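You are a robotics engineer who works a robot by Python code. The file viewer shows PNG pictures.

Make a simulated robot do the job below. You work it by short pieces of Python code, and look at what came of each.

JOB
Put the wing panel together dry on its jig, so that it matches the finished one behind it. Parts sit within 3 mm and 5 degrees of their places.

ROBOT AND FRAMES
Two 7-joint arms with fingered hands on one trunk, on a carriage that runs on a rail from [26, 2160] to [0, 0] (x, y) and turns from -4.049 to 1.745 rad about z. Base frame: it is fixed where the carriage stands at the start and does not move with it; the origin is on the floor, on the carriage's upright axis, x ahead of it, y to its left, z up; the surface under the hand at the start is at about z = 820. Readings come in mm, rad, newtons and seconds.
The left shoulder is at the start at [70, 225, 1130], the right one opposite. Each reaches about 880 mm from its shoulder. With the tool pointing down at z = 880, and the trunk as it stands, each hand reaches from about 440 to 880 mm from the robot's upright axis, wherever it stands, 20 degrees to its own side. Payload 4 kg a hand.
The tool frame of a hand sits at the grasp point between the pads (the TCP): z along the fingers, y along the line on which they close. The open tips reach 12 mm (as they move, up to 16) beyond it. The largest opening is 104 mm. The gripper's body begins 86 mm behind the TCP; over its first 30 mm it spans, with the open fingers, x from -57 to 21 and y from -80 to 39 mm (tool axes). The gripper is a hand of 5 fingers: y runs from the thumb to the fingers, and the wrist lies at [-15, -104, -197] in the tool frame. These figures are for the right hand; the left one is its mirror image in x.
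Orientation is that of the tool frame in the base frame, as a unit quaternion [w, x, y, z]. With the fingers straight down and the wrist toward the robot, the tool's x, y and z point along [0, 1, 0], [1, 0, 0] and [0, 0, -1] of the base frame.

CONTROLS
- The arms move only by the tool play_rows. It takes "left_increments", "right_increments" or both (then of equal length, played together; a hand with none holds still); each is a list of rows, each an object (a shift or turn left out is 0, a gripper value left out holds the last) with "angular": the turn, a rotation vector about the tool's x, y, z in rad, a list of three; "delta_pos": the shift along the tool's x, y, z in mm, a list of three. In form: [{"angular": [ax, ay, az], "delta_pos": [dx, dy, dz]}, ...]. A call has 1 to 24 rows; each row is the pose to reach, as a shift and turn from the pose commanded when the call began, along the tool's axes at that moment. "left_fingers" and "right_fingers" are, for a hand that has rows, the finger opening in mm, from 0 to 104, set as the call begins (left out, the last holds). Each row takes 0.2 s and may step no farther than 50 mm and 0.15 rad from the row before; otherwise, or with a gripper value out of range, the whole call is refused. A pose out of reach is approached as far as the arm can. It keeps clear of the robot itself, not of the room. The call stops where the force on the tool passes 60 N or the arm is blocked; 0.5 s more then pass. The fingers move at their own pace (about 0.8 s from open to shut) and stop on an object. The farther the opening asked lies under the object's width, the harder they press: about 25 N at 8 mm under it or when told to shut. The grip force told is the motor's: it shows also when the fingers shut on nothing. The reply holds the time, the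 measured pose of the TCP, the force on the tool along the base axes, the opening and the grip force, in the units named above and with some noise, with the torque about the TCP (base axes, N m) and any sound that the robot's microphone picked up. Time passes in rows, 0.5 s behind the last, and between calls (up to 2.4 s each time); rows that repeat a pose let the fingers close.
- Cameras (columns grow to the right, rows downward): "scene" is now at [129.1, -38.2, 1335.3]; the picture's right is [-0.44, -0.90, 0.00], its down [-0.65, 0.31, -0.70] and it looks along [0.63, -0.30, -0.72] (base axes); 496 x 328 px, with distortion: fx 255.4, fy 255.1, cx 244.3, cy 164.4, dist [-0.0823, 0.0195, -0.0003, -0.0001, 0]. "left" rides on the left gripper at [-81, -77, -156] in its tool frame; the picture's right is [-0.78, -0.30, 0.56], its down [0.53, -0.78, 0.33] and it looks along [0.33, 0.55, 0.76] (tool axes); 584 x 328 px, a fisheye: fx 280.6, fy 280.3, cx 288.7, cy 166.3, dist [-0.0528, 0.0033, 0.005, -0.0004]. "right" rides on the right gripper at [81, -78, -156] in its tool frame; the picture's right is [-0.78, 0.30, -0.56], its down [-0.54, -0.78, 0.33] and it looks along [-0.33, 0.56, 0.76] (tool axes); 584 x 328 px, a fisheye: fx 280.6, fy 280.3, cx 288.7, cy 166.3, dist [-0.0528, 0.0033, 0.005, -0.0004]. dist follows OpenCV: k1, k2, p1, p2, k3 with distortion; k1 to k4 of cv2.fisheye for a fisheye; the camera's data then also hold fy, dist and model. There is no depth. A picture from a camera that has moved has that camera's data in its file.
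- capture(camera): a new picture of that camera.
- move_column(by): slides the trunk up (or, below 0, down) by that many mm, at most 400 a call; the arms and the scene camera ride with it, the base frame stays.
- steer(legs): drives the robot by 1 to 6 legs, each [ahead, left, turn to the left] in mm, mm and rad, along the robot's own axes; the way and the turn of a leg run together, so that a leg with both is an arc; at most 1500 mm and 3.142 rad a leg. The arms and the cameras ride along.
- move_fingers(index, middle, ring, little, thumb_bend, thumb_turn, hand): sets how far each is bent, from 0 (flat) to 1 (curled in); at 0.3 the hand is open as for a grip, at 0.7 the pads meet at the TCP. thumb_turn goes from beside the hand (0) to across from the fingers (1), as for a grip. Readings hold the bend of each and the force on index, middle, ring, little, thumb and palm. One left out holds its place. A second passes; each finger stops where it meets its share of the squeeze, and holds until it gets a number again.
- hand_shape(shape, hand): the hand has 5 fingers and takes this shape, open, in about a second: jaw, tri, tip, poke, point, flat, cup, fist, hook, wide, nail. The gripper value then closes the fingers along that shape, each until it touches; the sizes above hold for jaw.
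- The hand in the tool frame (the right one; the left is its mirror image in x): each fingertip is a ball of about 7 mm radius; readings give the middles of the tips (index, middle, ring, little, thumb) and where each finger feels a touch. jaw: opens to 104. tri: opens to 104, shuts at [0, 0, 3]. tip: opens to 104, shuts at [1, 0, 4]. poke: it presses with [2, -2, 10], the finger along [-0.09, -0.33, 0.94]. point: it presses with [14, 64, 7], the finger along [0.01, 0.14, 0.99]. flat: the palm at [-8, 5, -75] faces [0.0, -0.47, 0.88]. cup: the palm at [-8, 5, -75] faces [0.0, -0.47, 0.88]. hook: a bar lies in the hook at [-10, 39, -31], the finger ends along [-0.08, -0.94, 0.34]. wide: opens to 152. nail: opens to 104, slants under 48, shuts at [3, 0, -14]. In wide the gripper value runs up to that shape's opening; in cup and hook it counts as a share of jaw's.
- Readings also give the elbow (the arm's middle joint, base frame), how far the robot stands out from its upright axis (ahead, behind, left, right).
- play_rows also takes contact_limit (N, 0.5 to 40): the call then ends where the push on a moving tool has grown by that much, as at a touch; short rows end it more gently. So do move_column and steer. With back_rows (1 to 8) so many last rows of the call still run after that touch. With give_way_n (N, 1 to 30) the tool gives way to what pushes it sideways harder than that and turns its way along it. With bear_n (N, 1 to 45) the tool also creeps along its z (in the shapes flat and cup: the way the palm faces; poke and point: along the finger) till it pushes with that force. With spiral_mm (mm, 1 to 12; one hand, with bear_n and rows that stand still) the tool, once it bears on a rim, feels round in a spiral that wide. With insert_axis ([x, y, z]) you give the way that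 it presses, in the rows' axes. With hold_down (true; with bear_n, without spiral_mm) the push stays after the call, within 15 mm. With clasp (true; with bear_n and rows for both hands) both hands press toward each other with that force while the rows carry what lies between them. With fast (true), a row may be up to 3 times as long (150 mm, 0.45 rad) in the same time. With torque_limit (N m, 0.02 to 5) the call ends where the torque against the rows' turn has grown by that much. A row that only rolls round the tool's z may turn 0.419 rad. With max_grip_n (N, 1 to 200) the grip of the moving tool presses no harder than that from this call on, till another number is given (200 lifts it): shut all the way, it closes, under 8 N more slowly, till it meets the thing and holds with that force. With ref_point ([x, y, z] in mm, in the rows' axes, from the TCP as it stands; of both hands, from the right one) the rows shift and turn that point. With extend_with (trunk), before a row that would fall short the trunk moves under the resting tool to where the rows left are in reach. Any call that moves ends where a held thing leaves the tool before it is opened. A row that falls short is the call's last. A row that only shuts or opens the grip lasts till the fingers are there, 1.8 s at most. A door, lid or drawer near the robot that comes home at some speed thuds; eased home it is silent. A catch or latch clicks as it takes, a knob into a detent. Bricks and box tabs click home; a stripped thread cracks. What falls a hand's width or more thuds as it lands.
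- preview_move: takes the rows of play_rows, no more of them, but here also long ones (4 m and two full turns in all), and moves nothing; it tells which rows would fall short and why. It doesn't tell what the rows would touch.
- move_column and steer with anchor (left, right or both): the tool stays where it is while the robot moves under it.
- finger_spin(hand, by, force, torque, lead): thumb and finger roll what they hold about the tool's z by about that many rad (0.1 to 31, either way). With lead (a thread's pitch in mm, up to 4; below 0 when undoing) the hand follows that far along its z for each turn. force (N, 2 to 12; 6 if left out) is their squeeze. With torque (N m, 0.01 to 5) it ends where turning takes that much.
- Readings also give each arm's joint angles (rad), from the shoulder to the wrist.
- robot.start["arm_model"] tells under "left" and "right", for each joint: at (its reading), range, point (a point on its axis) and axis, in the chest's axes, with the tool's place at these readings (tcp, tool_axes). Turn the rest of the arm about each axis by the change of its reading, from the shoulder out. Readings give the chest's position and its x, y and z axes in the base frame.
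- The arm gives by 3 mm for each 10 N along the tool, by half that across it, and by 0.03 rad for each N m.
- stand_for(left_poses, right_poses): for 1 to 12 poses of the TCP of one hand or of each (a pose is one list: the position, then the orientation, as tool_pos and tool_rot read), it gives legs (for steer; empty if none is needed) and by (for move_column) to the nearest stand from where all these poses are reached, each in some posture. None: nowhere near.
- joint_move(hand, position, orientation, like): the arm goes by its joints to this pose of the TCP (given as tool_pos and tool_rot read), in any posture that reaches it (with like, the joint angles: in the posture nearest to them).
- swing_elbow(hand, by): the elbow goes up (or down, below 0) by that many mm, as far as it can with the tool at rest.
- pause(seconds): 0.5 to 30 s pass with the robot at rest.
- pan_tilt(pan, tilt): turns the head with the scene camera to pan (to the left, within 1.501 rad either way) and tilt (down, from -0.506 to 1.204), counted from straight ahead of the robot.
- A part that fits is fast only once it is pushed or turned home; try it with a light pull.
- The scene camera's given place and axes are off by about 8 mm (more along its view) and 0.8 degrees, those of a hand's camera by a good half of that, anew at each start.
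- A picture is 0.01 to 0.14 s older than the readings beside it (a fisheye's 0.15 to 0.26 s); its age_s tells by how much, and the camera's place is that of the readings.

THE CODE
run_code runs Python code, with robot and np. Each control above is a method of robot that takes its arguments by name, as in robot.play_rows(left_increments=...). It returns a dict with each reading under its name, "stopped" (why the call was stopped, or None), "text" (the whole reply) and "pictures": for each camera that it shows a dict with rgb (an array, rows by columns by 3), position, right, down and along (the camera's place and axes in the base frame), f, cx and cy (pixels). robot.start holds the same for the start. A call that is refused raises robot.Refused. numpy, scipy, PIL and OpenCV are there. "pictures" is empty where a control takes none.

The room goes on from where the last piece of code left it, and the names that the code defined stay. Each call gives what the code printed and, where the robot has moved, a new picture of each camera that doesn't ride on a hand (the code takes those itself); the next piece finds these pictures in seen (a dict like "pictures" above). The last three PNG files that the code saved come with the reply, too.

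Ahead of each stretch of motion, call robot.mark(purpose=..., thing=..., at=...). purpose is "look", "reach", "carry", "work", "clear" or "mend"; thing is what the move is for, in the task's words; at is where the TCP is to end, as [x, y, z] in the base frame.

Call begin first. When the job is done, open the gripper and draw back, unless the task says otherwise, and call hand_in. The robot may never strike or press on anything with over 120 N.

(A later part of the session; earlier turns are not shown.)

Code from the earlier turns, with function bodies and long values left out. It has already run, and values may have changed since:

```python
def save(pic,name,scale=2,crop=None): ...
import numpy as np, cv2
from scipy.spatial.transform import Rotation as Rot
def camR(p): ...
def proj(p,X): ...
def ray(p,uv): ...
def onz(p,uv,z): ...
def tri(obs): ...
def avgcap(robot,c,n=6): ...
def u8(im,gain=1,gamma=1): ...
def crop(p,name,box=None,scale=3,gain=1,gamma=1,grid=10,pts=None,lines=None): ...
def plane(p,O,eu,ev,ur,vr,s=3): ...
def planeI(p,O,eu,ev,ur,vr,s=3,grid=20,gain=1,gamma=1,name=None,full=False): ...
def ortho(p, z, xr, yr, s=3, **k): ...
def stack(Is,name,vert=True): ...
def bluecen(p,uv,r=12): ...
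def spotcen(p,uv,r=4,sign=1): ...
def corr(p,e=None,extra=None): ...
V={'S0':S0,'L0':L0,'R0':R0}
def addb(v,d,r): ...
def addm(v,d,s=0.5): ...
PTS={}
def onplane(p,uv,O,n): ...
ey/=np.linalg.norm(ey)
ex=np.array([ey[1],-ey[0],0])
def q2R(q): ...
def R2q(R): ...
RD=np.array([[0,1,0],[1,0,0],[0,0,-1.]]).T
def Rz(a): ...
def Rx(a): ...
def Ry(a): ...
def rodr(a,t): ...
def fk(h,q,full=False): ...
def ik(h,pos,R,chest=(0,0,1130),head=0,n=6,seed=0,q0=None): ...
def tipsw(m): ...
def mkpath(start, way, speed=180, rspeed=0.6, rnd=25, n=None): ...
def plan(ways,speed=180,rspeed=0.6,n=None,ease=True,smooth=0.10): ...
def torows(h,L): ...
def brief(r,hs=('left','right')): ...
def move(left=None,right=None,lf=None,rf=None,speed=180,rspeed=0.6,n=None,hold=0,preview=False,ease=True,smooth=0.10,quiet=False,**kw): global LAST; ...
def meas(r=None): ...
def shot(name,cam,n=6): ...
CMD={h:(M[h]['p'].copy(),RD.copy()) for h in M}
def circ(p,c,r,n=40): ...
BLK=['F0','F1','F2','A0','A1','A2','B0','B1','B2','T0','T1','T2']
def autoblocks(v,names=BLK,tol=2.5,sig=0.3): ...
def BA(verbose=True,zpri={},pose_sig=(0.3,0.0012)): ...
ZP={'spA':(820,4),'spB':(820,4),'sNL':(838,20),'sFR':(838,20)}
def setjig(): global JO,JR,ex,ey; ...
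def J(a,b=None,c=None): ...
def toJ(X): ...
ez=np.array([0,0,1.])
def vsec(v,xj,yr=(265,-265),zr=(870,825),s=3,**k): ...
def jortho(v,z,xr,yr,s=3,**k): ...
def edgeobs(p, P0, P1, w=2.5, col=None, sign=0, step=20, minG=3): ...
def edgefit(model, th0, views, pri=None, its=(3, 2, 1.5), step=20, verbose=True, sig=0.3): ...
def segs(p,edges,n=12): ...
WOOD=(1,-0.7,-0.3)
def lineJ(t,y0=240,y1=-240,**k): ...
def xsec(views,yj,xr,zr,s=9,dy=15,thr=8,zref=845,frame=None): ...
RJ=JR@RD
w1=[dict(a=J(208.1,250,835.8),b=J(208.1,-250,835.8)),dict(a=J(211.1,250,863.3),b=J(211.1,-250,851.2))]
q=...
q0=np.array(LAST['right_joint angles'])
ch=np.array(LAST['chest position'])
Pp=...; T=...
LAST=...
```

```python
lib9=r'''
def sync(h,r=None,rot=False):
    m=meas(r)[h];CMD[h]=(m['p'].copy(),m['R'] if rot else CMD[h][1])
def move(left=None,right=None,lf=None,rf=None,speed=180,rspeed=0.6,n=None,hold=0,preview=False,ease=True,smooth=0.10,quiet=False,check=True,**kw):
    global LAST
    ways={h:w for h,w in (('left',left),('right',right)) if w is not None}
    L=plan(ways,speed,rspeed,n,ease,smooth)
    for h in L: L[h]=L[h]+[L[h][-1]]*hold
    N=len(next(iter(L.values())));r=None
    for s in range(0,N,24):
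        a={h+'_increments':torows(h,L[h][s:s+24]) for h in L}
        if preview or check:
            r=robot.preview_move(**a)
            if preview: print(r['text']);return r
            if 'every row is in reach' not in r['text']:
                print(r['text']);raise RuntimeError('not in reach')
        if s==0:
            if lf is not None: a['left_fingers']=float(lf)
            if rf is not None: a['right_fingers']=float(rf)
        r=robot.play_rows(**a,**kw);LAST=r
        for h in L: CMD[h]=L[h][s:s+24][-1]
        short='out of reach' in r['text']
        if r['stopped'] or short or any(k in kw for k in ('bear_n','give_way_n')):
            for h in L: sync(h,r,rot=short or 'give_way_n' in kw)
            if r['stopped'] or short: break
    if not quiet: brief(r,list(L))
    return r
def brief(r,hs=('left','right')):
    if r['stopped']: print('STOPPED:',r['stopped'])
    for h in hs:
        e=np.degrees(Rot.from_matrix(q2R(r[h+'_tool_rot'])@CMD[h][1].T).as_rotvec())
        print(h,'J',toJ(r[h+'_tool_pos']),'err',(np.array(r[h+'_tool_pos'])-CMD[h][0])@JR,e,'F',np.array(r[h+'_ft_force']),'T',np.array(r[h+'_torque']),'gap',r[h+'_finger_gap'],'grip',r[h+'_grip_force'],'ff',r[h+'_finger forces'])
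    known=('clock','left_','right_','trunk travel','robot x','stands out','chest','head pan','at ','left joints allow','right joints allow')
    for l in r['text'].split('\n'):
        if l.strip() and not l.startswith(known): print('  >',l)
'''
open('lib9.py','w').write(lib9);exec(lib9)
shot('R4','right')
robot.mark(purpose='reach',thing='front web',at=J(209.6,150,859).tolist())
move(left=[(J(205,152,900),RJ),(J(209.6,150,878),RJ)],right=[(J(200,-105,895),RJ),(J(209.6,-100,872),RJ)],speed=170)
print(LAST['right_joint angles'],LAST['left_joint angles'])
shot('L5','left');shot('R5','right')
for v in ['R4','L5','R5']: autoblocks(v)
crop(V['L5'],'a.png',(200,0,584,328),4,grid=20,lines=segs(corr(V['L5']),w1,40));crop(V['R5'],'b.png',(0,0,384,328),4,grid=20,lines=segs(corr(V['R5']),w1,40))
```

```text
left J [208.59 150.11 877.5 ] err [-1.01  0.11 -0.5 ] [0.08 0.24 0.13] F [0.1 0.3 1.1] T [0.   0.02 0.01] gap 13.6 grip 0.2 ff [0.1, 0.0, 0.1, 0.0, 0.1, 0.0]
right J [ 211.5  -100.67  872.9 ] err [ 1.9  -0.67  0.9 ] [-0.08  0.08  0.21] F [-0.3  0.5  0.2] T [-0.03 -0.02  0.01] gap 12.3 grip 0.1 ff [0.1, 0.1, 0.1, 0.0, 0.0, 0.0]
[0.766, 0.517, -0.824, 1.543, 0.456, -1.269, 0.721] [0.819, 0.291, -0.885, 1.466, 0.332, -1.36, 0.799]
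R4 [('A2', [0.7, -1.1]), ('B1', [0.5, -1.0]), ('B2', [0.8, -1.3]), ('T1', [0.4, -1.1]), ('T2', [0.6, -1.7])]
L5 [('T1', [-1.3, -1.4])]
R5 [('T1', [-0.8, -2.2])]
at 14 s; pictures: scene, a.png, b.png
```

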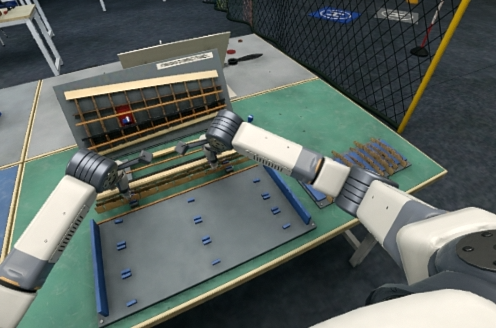

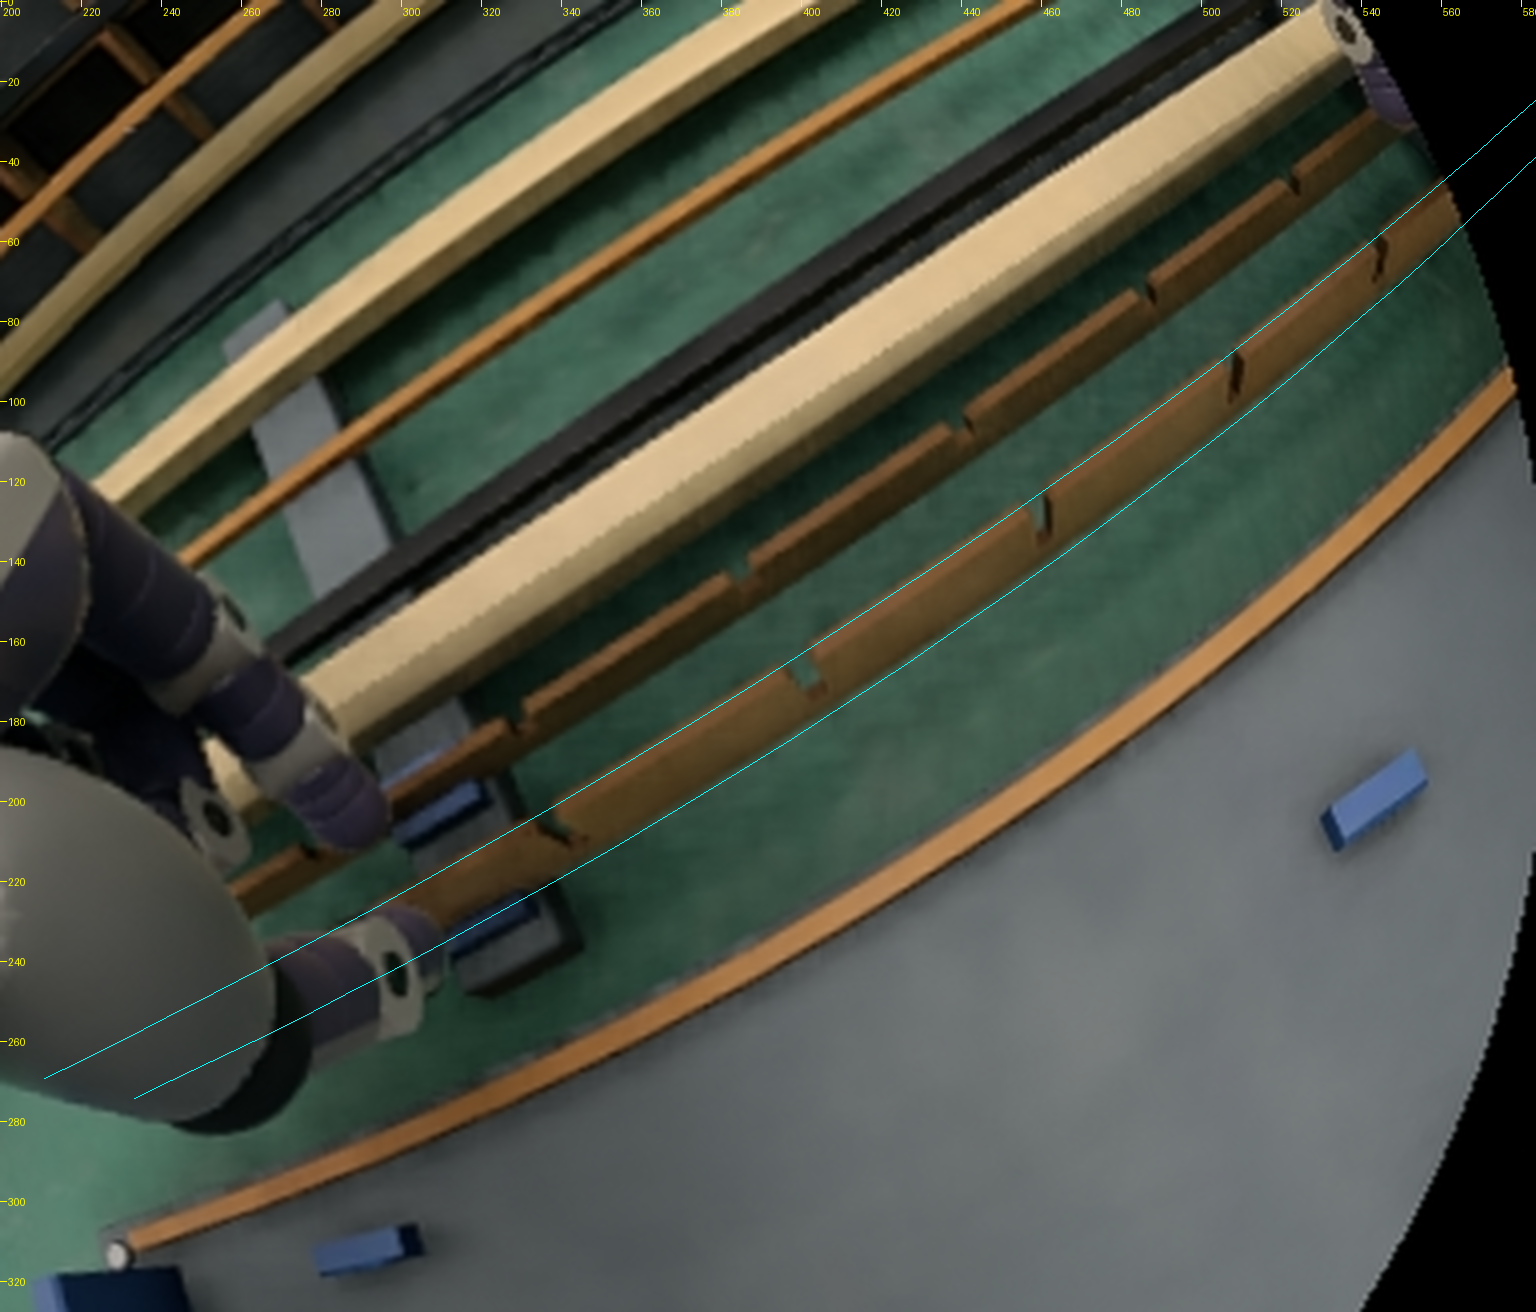

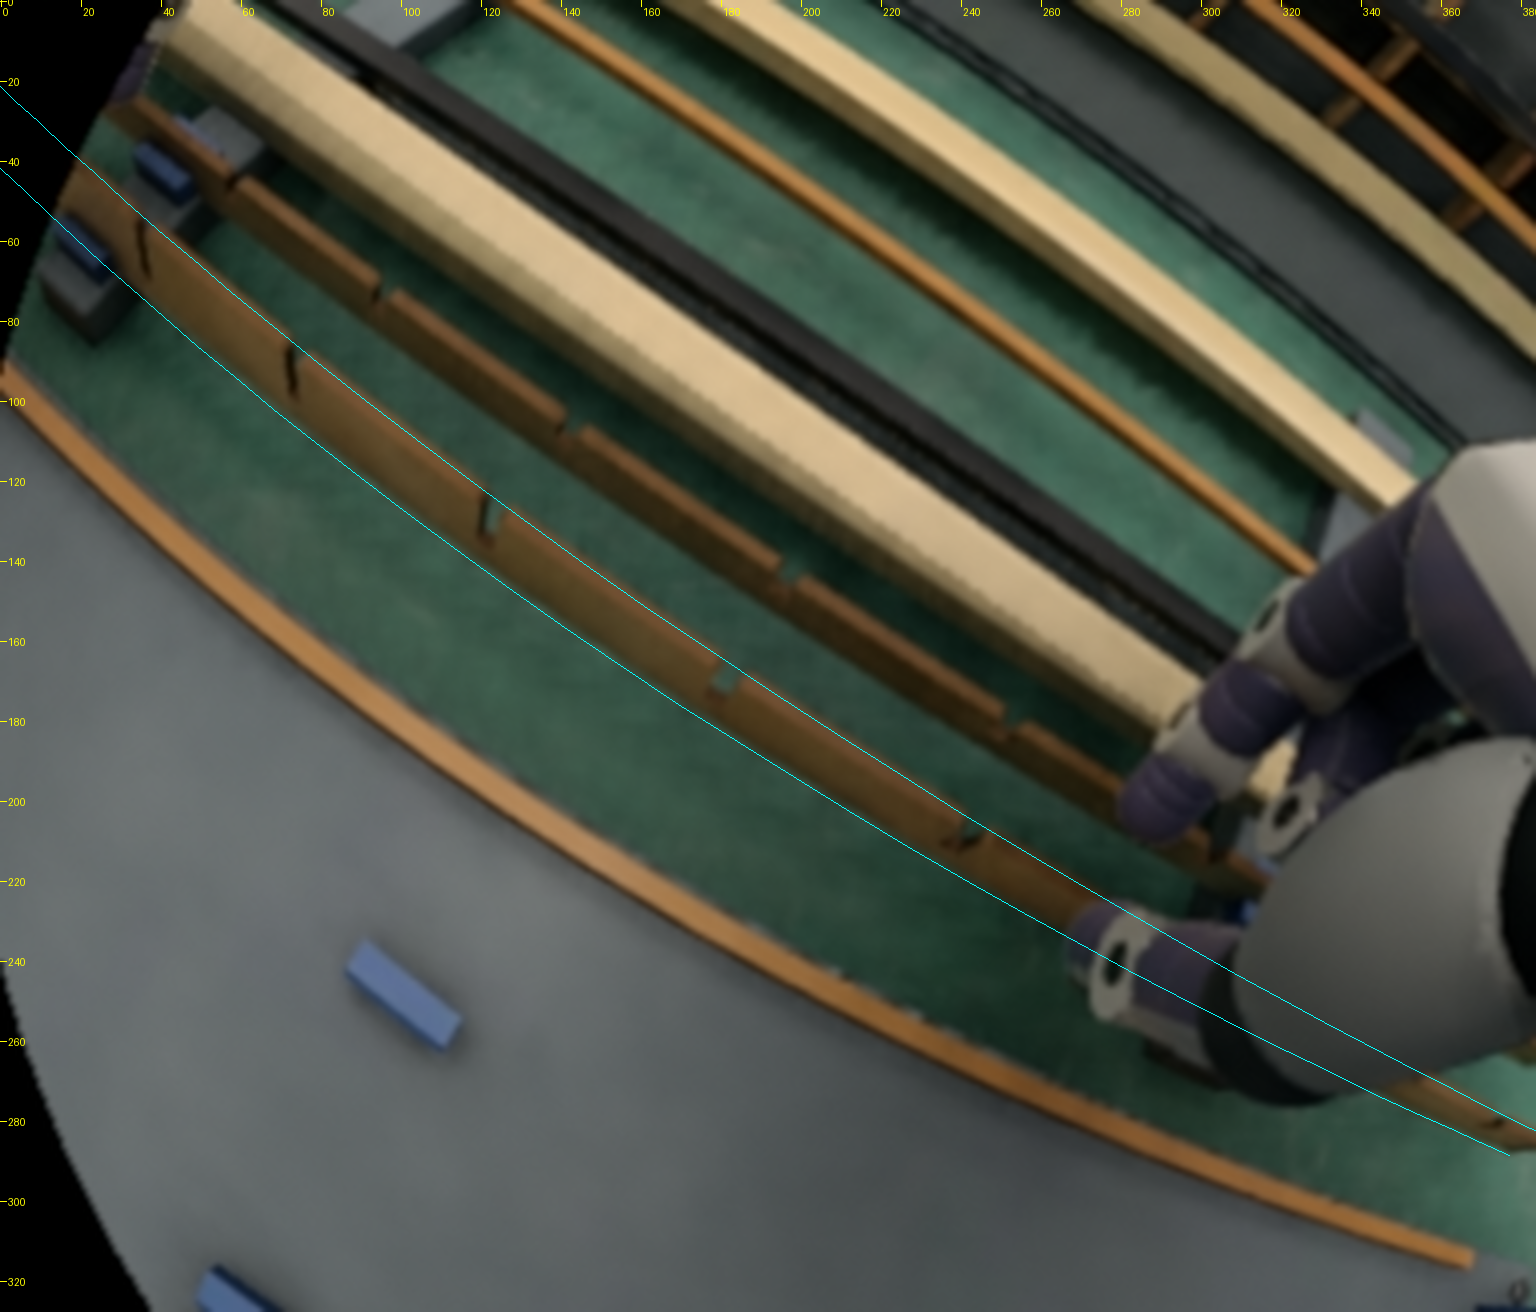

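```python
BA(BLK,ZP,pose_sig=(0.5,0.0015));setjig();print(JO,np.degrees(np.arctan2(ex[1],ex[0])))
ALL=['S0','S1','L0','L1','L2','R0','R1','R2','L3','R3','R4','L5','R5']
print('w1 bottom near');edgefit(lambda t:[lineJ(t,y0=120,y1=-80,col=WOOD,sign=-1)],[209,0,835.5,0],ALL,verbose=2)
print('w1 top far');edgefit(lambda t:[lineJ(t,y0=120,y1=-80,col=WOOD,sign=1)],[212,0,856,6],ALL[2:],verbose=2)
stack([planeI(corr(V['L5']),J(208.5,0,0),ey,ez,(140,10),(872,828),12,grid=5,gamma=0.7),planeI(corr(V['L5']),J(233.5,0,0),ey,ez,(140,10),(862,828),12,grid=5,gamma=0.7)],'a.png')
```

```text
scene [ 0.27  9.41 -0.49] [-0.51 -0.32  0.94] sd [2.04 1.96 1.21] [0.17 0.17 0.12]
left [-0.72 -0.08 10.06] [-0.21  0.17 -0.08] sd [0.59 0.59 1.  ] [0.14 0.14 0.12]
right [1.14 0.13 2.43] [-0.14  0.18  0.2 ] sd [0.53 0.62 0.92] [0.15 0.12 0.1 ]
L0 rms 0.1 {} [-0.19 -0.2   0.07] [-0.03  0.04  0.03]
L1 rms 0.09 {} [-0.15 -0.02 -0.08] [-0.01  0.04 -0.06]
L2 rms 0.36 {} [0.4  0.08 0.37] [ 0.01 -0.07  0.06]
L3 rms 0.24 {} [ 0.63  0.52 -0.58] [ 0.06 -0.06  0.  ]
L5 rms 0.12 {} [-0.53 -0.31  0.13] [-0.03  0.05 -0.02]
R0 rms 0.17 {} [ 0.33  0.03 -0.04] [ 0.   -0.05 -0.05]
R1 rms 0.08 {} [-0.07 -0.3   0.06] [-0.05 -0.   -0.02]
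R2 rms 0.19 {} [0.22 0.36 0.13] [ 0.05 -0.03  0.03]
R3 rms 0.18 {} [0.08 0.13 0.11] [ 0.   -0.01  0.11]
R4 rms 0.13 {} [-0.53  0.08 -0.18] [ 0.02  0.09 -0.08]
R5 rms 0.06 {} [-0.14 -0.36 -0.03] [-0.03  0.01  0.  ]
S0 rms 0.18 {} [-0.05  0.    0.03] [0.01 0.   0.01]
S1 rms 0.07 {} [ 0.01  0.01 -0.07] [ 0.01  0.   -0.01]
L0t rms 0.71 {'tip4': [1.2, -0.1]} [0. 0. 0.] [0. 0. 0.]
R0t rms 0.49 {} [0. 0. 0.] [0. 0. 0.]
F0 [369.85 125.39 842.69] [0.91 1.03 1.18]
F1 [376.17 -74.82 842.72] [0.69 0.83 1.18]
F2 [ 382.11 -274.57  842.67] [0.75 0.76 1.18]
A0 [441.05 125.06 842.73] [0.94 0.92 1.19]
A1 [438.97 -74.84 842.75] [0.59 0.64 1.18]
A2 [ 437.01 -274.47  842.75] [0.73 0.67 1.17]
B0 [518.78 124.26 842.75] [0.81 0.74 1.19]
B1 [505.34 -75.39 842.69] [0.57 0.54 1.16]
B2 [ 491.68 -274.9   842.72] [0.72 0.62 1.16]
T0 [595.23 121.3  842.64] [0.68 0.65 1.17]
T1 [574.62 -78.73 842.67] [0.59 0.48 1.15]
T2 [ 553.83 -278.1   842.75] [0.75 0.6  1.15]
[439.01 -74.75   0.  ] -0.5804335285895333
w1 bottom near
th [208.13   0.16 835.71  -0.24] sd [0.15 0.64 0.34 1.45]
[(0, 'S0', 10, -0.03), (0, 'S1', 10, -0.09), (0, 'L0', 10, -0.17), (0, 'L1', 10, 0.15), (0, 'L2', 10, 0.12), (0, 'R0', 10, -0.09), (0, 'R1', 10, -0.18), (0, 'R2', 10, 0.19), (0, 'L3', 10, 0.06), (0, 'R3', 10, 0.45), (0, 'R4', 10, -0.09), (0, 'L5', 10, -0.23), (0, 'R5', 10, 0.06)]
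w1 top far
th [210.86   0.22 857.51   6.35] sd [0.2  0.83 0.42 1.76]
[(0, 'L0', 10, -0.03), (0, 'L1', 10, 0.1), (0, 'L2', 10, 0.09), (0, 'R0', 10, -0.21), (0, 'R1', 10, -0.03), (0, 'R2', 10, 0.14), (0, 'L3', 10, -0.02), (0, 'R3', 10, 0.33), (0, 'R4', 10, -0.09), (0, 'L5', 10, -0.4), (0, 'R5', 10, 0.02)]
at 14 s; pictures: a.png
```

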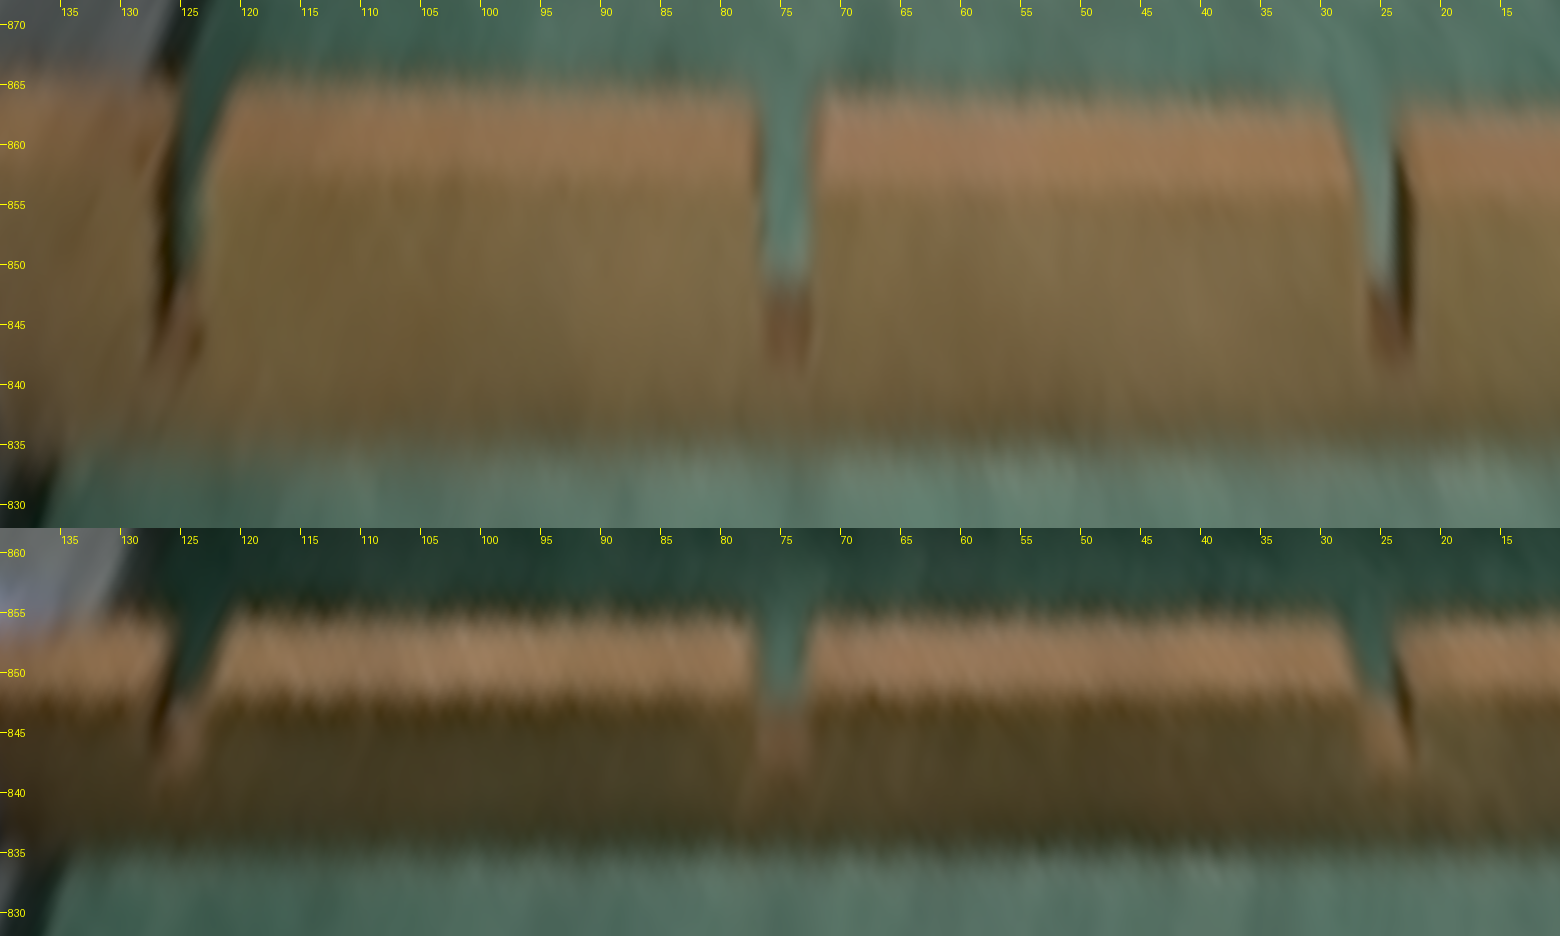

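```python
RJ=JR@RD
for h in CMD: sync(h)
move(left=[(J(209.5,150,858),RJ)],right=[(J(209.5,-100,852.5),RJ)],speed=40,contact_limit=4)
if not LAST['stopped']:
    move(left=[CMD['left']],right=[CMD['right']],lf=0,rf=0,max_grip_n=8,n=3)
    print(LAST['left_fingertips'],LAST['right_fingertips'])
shot('L6','left');shot('R6','right')
crop(V['L6'],'a.png',(200,100,440,300),5,grid=20,gamma=0.7);crop(V['R6'],'b.png',(140,100,380,300),5,grid=20,gamma=0.7)
```

```text
left J [209.57 150.58 858.8 ] err [0.07 0.58 0.8 ] [0.08 0.24 0.09] F [-0.5 -1.   1.1] T [ 0.01 -0.02  0.  ] gap 13.6 grip 0.0 ff [0.0, 0.0, 0.0, 0.1, 0.0, 0.0]
right J [207.3  -99.16 852.3 ] err [-2.2   0.84 -0.2 ] [-0.08  0.08  0.18] F [-0.4 -0.3 -0.3] T [0.03 0.   0.01] gap 12.3 grip 0.0 ff [0.0, 0.0, 0.0, 0.1, 0.0, 0.0]
left J [209.57 150.58 858.7 ] err [0.07 0.58 0.7 ] [0.08 0.24 0.09] F [-0.7 -0.2  0.5] T [-0.02  0.02  0.04] gap 0.0 grip 8.1 ff [6.8, 0.0, 0.0, 0.0, 7.8, 0.1]
right J [208.81 -99.94 851.8 ] err [-0.69  0.06 -0.7 ] [0.   0.   0.09] F [ 2.6 -0.8 -0.5] T [0.01 0.01 0.03] gap 0.1 grip 8.1 ff [8.0, 0.0, 0.0, 0.0, 6.0, 0.0]
[[-1.0, 6.7, 4.0], [9.3, -3.6, -56.1], [23.9, -5.4, -64.0], [35.9, -6.9, -69.8], [0.2, -5.8, 3.1]] [[1.0, 7.2, 3.5], [-9.2, -1.9, -59.7], [-24.7, -6.6, -64.5], [-36.6, -6.7, -69.5], [0.1, -6.7, 3.3]]
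at 17 s; pictures: scene, a.png, b.png
```

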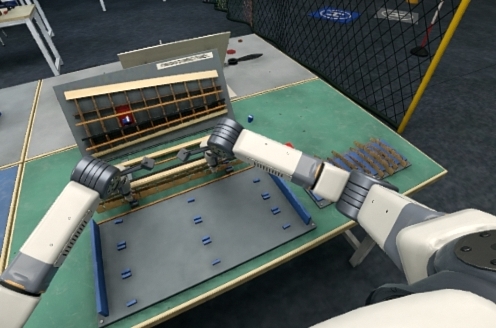

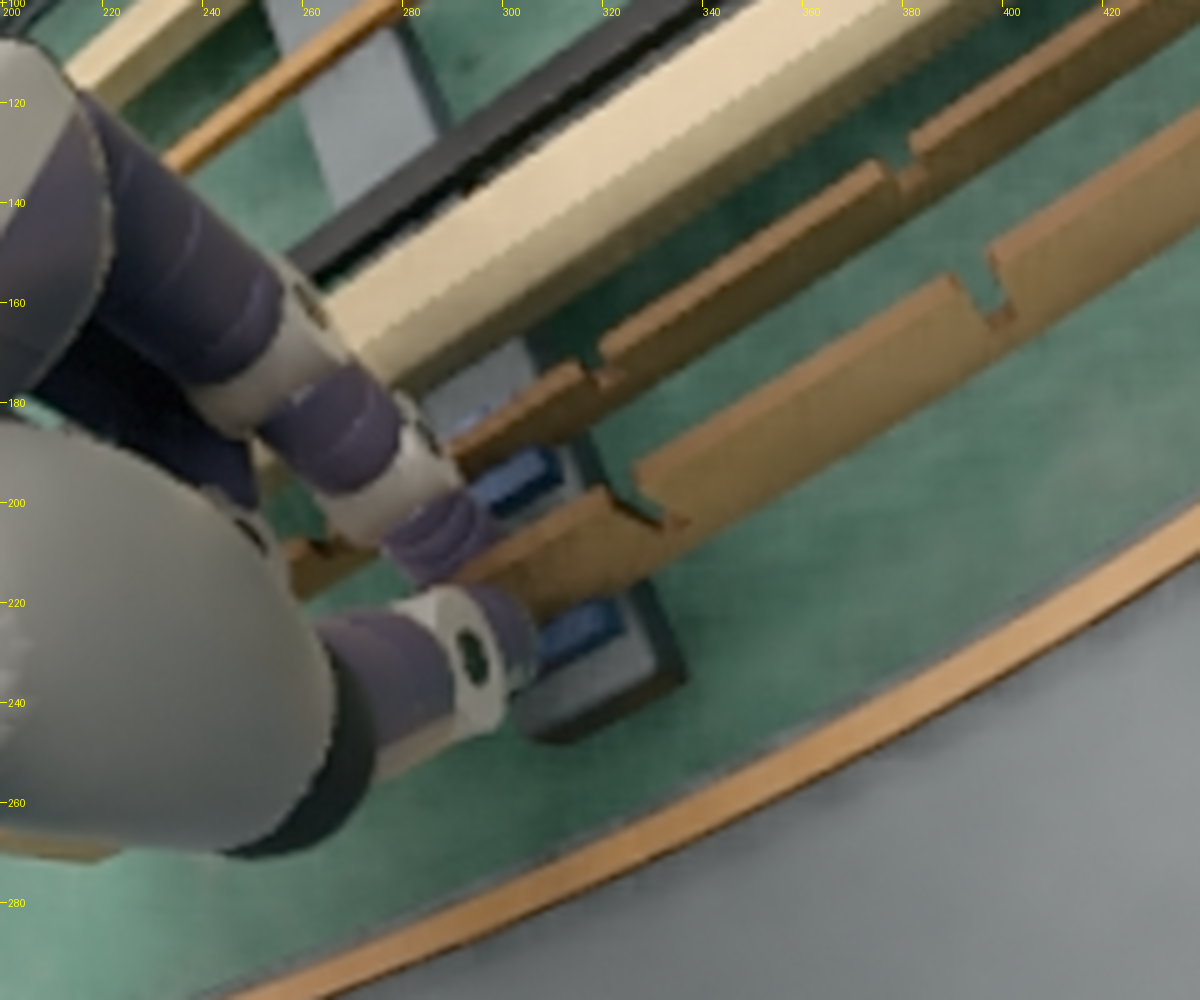

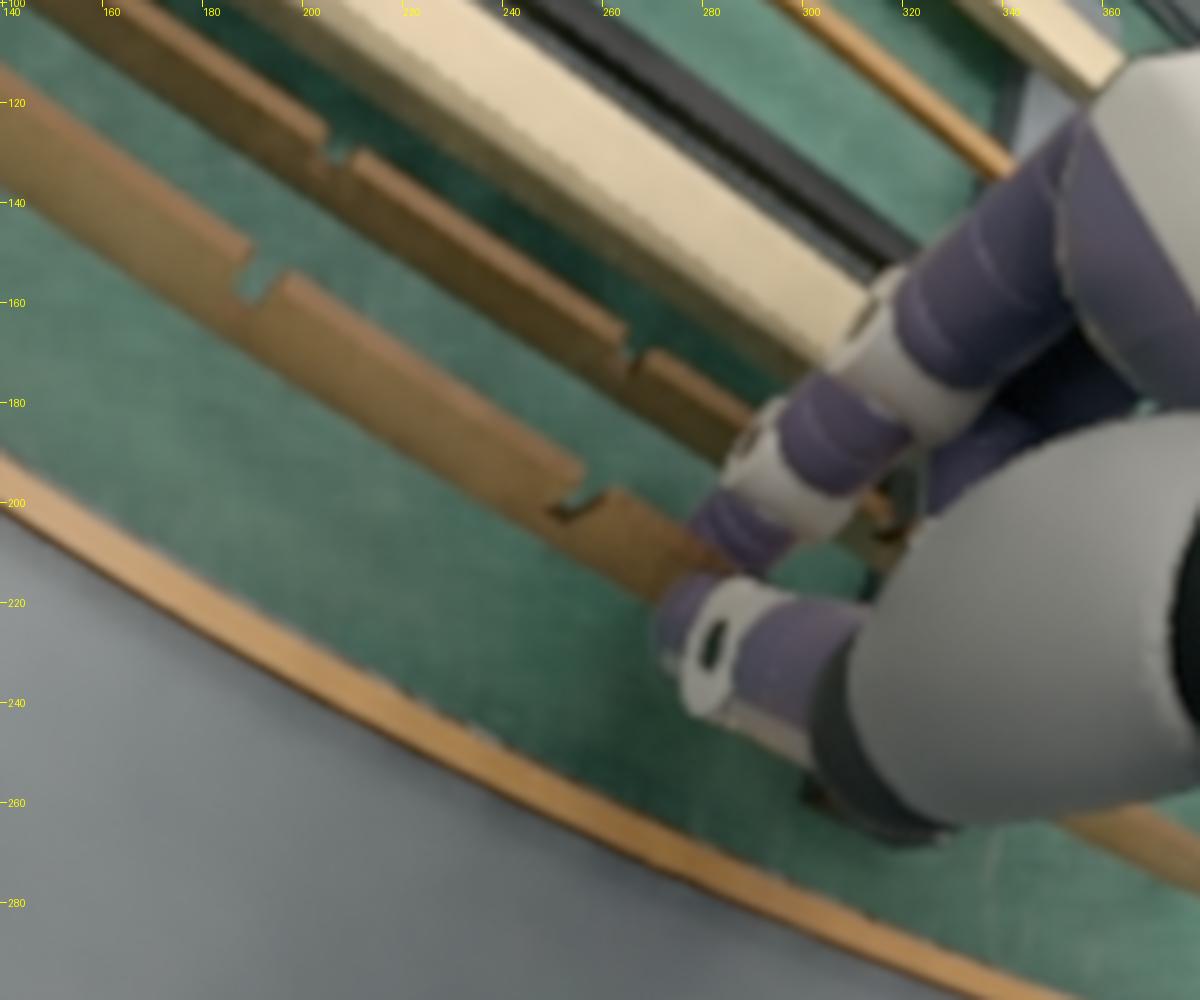

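```python
BLUE=(-0.7,0,0.7);LUM=(.33,.33,.33)
def wall(t,sg,views=None):
    # t: y inner, z board, z top, thickness
    y=t[0];x0,x1=-60,150
    return [dict(a=J(x0,y,t[1]),b=J(x1,y,t[1]),col=LUM,sign=0),dict(a=J(x0,y,t[2]),b=J(x1,y,t[2]),col=LUM),dict(a=J(x0,y+sg*t[3],t[2]),b=J(x1,y+sg*t[3],t[2]),col=BLUE)]
for v in ['S0','S1','L1']:
    pass
tl=edgefit(lambda t:wall(t,1),[251,838,874,8],['S0','S1','L1','L2','L3'],its=(4,3,2),verbose=2)
tr_=edgefit(lambda t:wall(t,-1),[-251,838,874,8],['S0','S1','L1','R2','R3'],its=(4,3,2),verbose=2)
def boxedges(c,hx,hy,z0,z1,ang=0):
    Rm=Rz(ang);P=lambda a,b,z:J(np.array([c[0],c[1],0])+Rm@np.array([a*hx,b*hy,z]))
    cs=[(-1,-1),(-1,1),(1,1),(1,-1)]
    E=[dict(a=P(*cs[i],z),b=P(*cs[(i+1)%4],z)) for z in (z0,z1) for i in range(4)]
    return E+[dict(a=P(*cs[i],z0),b=P(*cs[i],z1)) for i in range(4)]
Is=[]
for v,k in [('L3','B1'),('R3','B1'),('L5','T1'),('R5','T1'),('L2','B1'),('R2','A1'),('S0','A1'),('L1','A1')]:
    p=corr(V[v]);c=toJ(PTS[k]);u,w=proj(p,PTS[k]).round().astype(int)
    ang={'A':0,'B':-0.0577,'T':-0.0932}[k[0]]
    E=sum([boxedges((c[0]+d,c[1]),3,10,838,844,ang) for d in ([-5,5] if k[0]!='T' else [0])],[])
    Is.append(crop(p,None,(u-20,w-20,min(u+20,584),w+20),10,grid=0,lines=segs(p,E,2)))
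stack([stack(Is[:4],'a.png',False),stack(Is[4:],'a.png',False)],'a.png')
crop(V['L3'],'b.png',(235,270,315,328),14,gamma=0.7,lines=segs(corr(V['L3']),wall(tl,1)))
crop(V['R3'],'c.png',(300,270,380,328),14,gamma=0.7,lines=segs(corr(V['R3']),wall(tr_,-1)))
```

```text
th [249.3  838.1  876.35   7.82] sd [0.34 0.76 0.78 0.18]
[(0, 'S0', 10, -0.04), (0, 'S1', 10, -0.04), (0, 'L1', 3, 0.11), (0, 'L2', 2, 0.12), (0, 'L3', 1, 0.02), (1, 'S0', 10, 0.08), (1, 'S1', 10, 0.0), (1, 'L1', 3, -0.01), (1, 'L2', 2, -0.34), (2, 'S0', 11, 0.04), (2, 'S1', 11, -0.06), (2, 'L1', 3, 0.01), (2, 'L2', 2, 0.03)]
th [-249.37  837.21  873.49    9.31] sd [0.5  0.86 0.75 0.22]
[(0, 'S0', 10, 0.03), (0, 'S1', 10, -0.04), (0, 'L1', 1, 0.19), (0, 'R2', 4, 0.02), (0, 'R3', 1, -0.06), (1, 'S0', 10, 0.03), (1, 'S1', 10, -0.03), (1, 'R2', 4, 0.04), (1, 'R3', 1, -0.1), (2, 'S0', 10, -0.02), (2, 'S1', 10, -0.06), (2, 'R2', 3, 0.13), (2, 'R3', 1, -0.21)]
at 17 s; pictures: a.png, b.png, c.png
```

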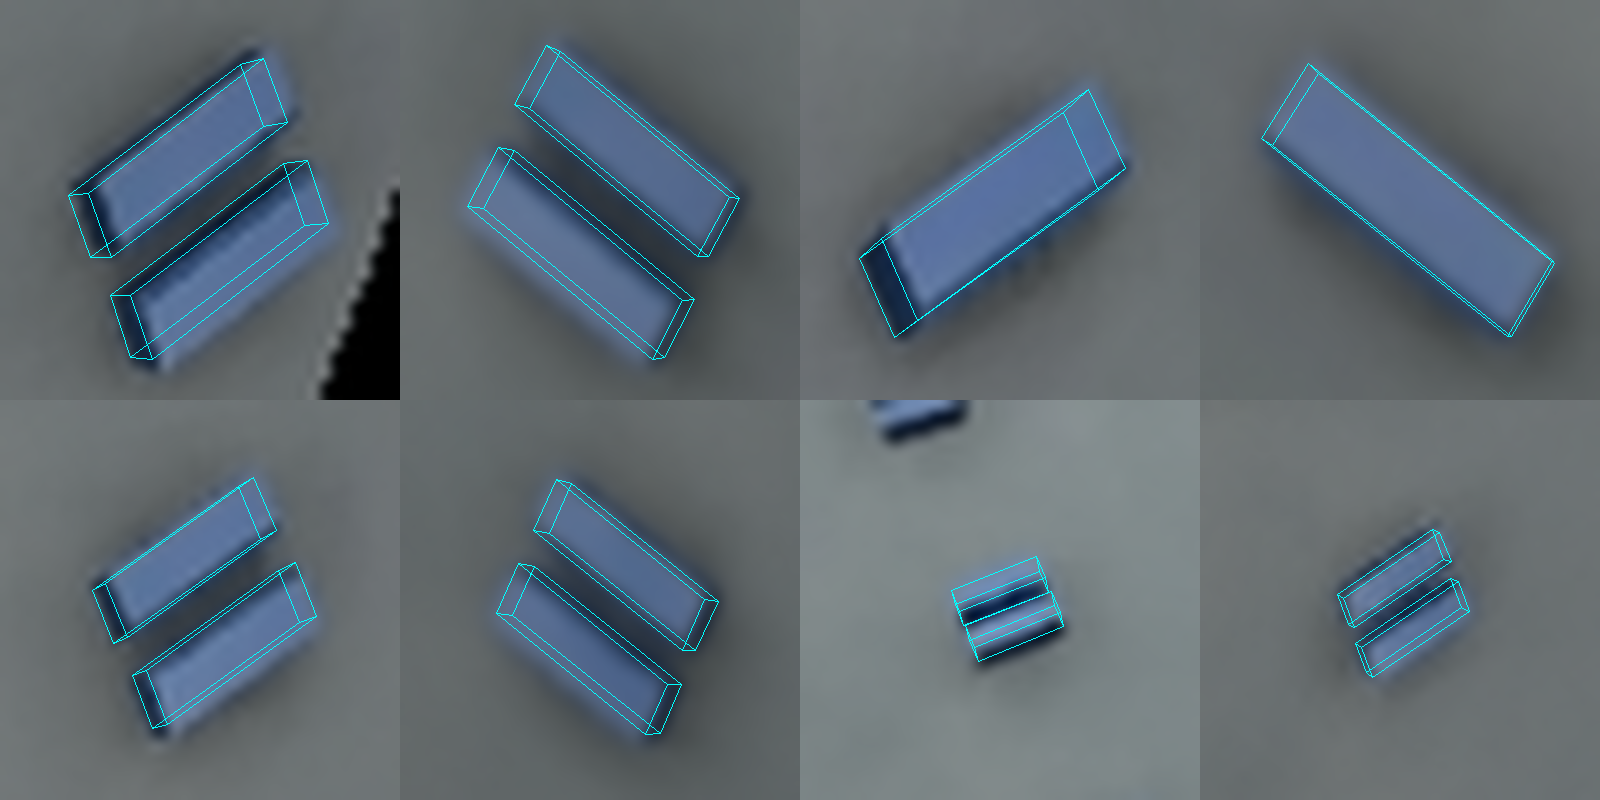

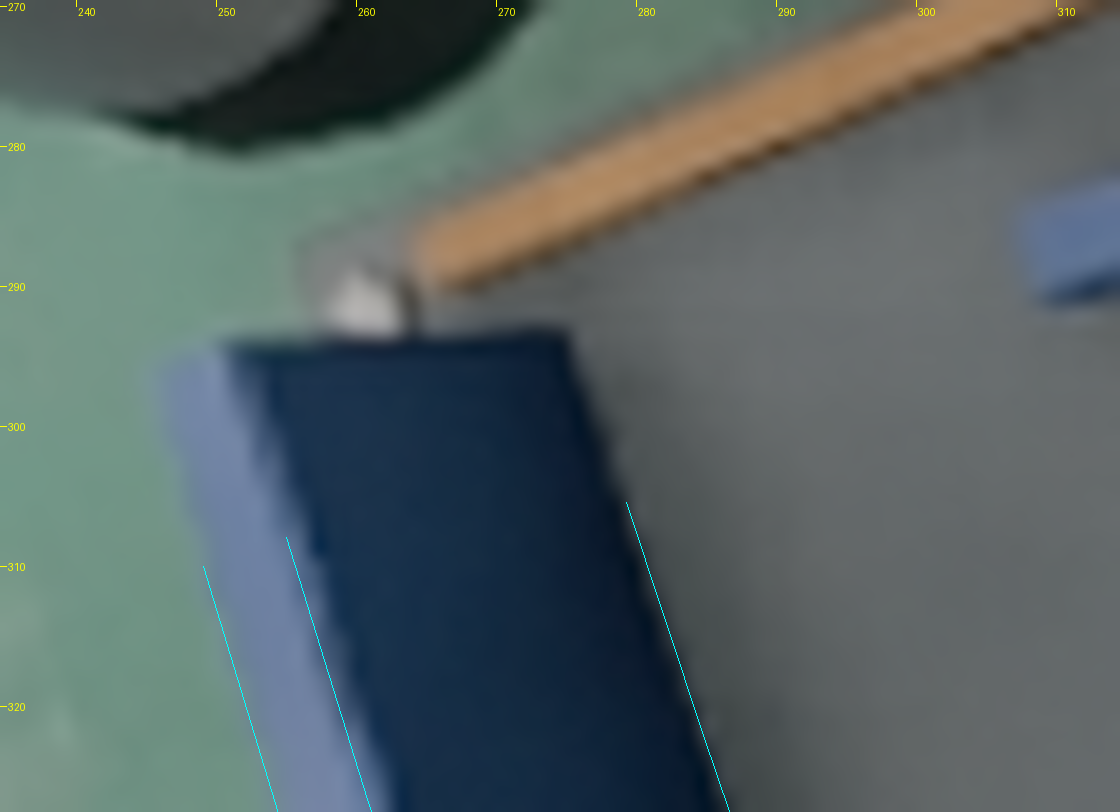

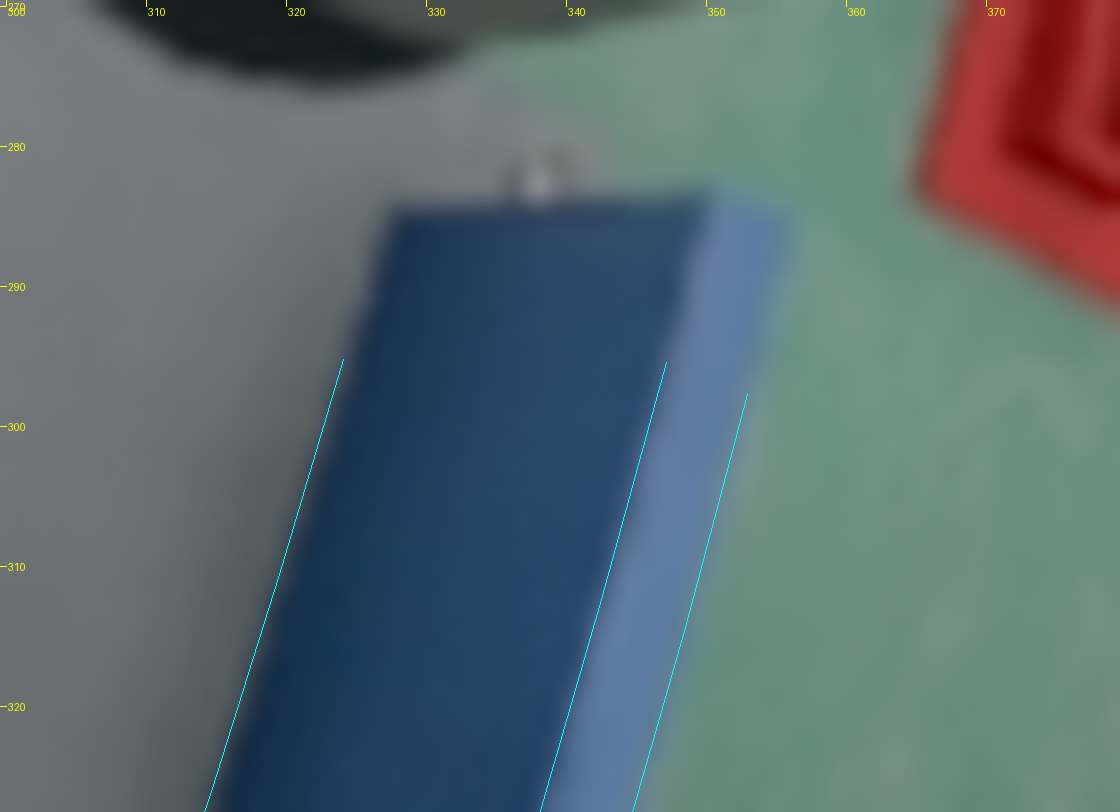

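```python
def sw(): 
    f=lambda v:J(np.asarray(v)[...,[1,0,2]]);g=lambda X:toJ(X)[...,[1,0,2]]
    return f,g
stack([xsec(['S0','S1','L1','R0','R1','R2','R3'],100,(-275,-230),(830,885),s=16,dy=20,frame=sw(),zref=870),xsec(['S0','S1','L1','L2','L3'],140,(230,275),(830,885),s=16,dy=10,frame=sw(),zref=870)],'a.png',False)
```

```text
at 17 s; pictures: a.png
```

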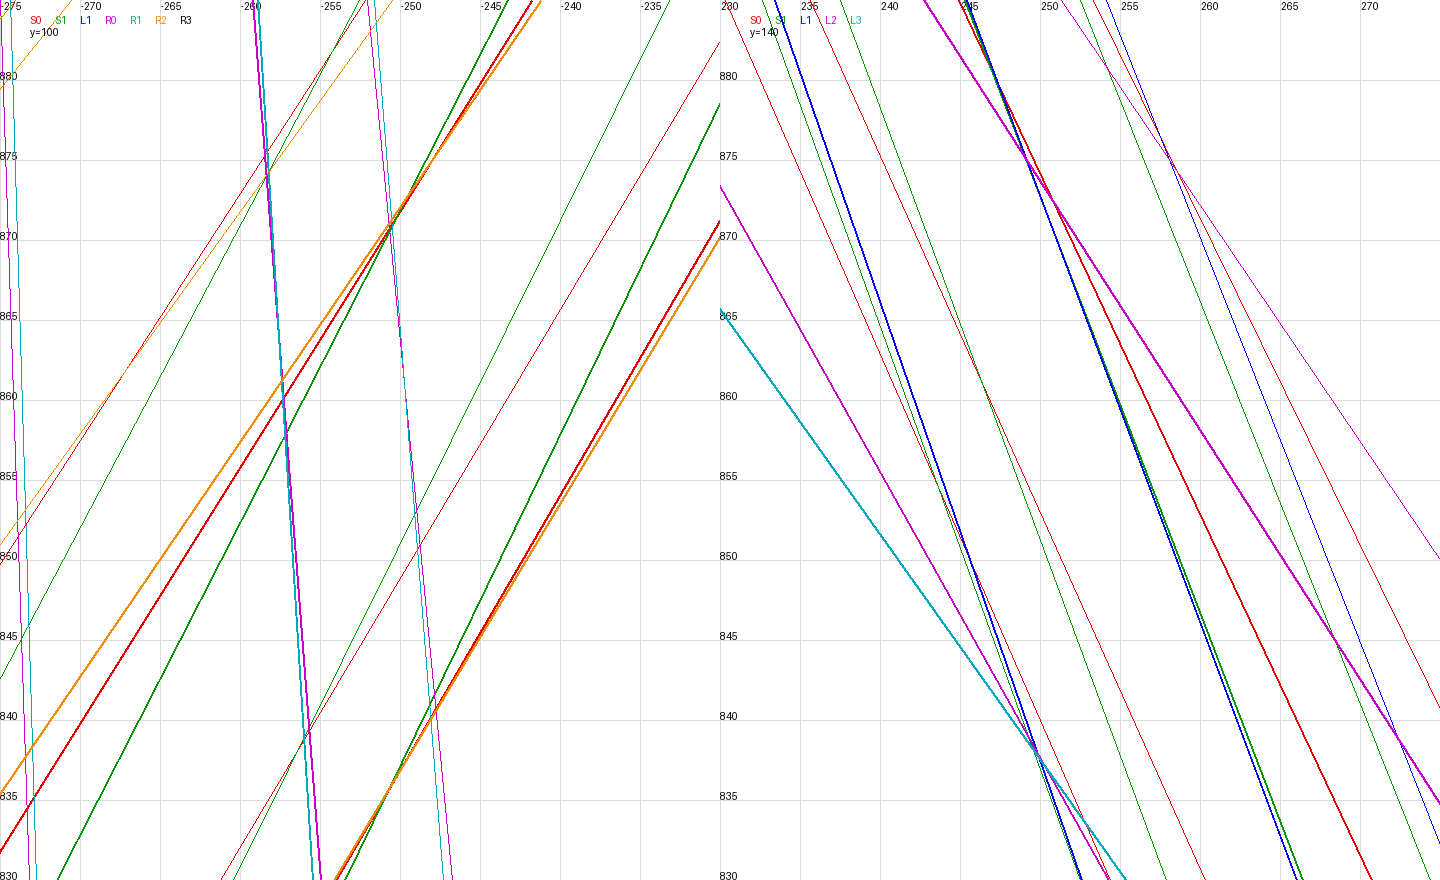

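```python
lib10=r'''
GR={}
def objT(x,y,z,psi=0,pitch=0,roll=0): return J(x,y,z),JR@Rz(psi)@Rx(pitch)@Ry(roll)
def setgrip(pose,hs=('left','right'),use='cmd'):
    O,Ro=objT(*pose)
    for h in hs:
        p=CMD[h][0] if use=='cmd' else meas()[h]['p']
        GR[h]=(Ro.T@(p-O),Ro.T@CMD[h][1])
def handat(h,pose):
    O,Ro=objT(*pose);return O+Ro@GR[h][0],Ro@GR[h][1]
def carry(poses,hs=('left','right'),**k):
    return move(**{h:[handat(h,p) for p in poses] for h in hs},**k)
def objmeas():
    m=meas();a,b=toJ(m['left']['p']),toJ(m['right']['p']);ga,gb=GR['left'][0],GR['right'][0]
    psi=-(np.arctan2((a-b)[0],(a-b)[1])-np.arctan2((ga-gb)[0],(ga-gb)[1]))
    pit=((a-b)[2]-(ga-gb)[2])/(ga-gb)[1];Ro=Rz(psi)@Rx(pit)
    c=(a-Ro@ga+b-Ro@gb)/2
    return np.array([*c,psi,pit])
'''
open('lib10.py','w').write(lib10);exec(lib10)
CMD['left']=(J(209.5,150.3,858.4),RJ);CMD['right']=(J(208.3,-99.7,852.1),RJ)
setgrip((209.5,-0.2,835.8),use='meas');d=np.radians
robot.mark(purpose='carry',thing='front web',at=J(0,150,860).tolist())
carry([(209.5,-0.2,850),(207,0,858,d(3)),(198,0,858,d(8)),(110,0,858,d(8)),(45,0,857,d(8)),(20,0,855,d(5))],speed=110,rspeed=0.35)
om=objmeas();print(om[:3],np.degrees(om[3:]))
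shot('L7','left');shot('R7','right')
def webE(pose,h0,h1,t=3):
    O,Ro=objT(*pose);P=lambda x,y,z:O+Ro@np.array([x,y,z])
    E=[dict(a=P(-t/2,249.3,0),b=P(-t/2,-249.3,0)),dict(a=P(t/2,249.3,h0),b=P(t/2,-249.3,h1))]
    for y in np.arange(-225,226,50): E.append(dict(a=P(-t/2,y,6),b=P(-t/2,y,(h0+h1)/2+(h0-h1)*y/500)))
    return E
E=webE(om,26.5,14.5)
crop(V['L7'],'a.png',(170,0,584,328),3.8,grid=20,lines=segs(corr(V['L7']),E,40));crop(V['R7'],'b.png',(0,0,414,328),3.8,grid=20,lines=segs(corr(V['R7']),E,40))
```

```text
left J [  6.75 152.13 878.  ] err [-0.18  1.91  0.1 ] [0.16 0.01 0.04] F [-0.2  0.  -1.2] T [ 0.03  0.01 -0.04] gap 0.0 grip 8.4 ff [7.8, 0.0, 0.1, 0.1, 7.7, 0.0]
right J [ 27.69 -98.48 870.6 ] err [-0.32  0.95 -0.4 ] [ 0.41 -0.07  0.04] F [0.5 0.2 0. ] T [-0.02 -0.02  0.  ] gap 0.1 grip 7.9 ff [7.4, 0.0, 0.0, 0.1, 7.4, 0.0]
[ 19.72   1.47 854.8 ] [4.95 0.11]
at 20 s; pictures: scene, a.png, b.png
```

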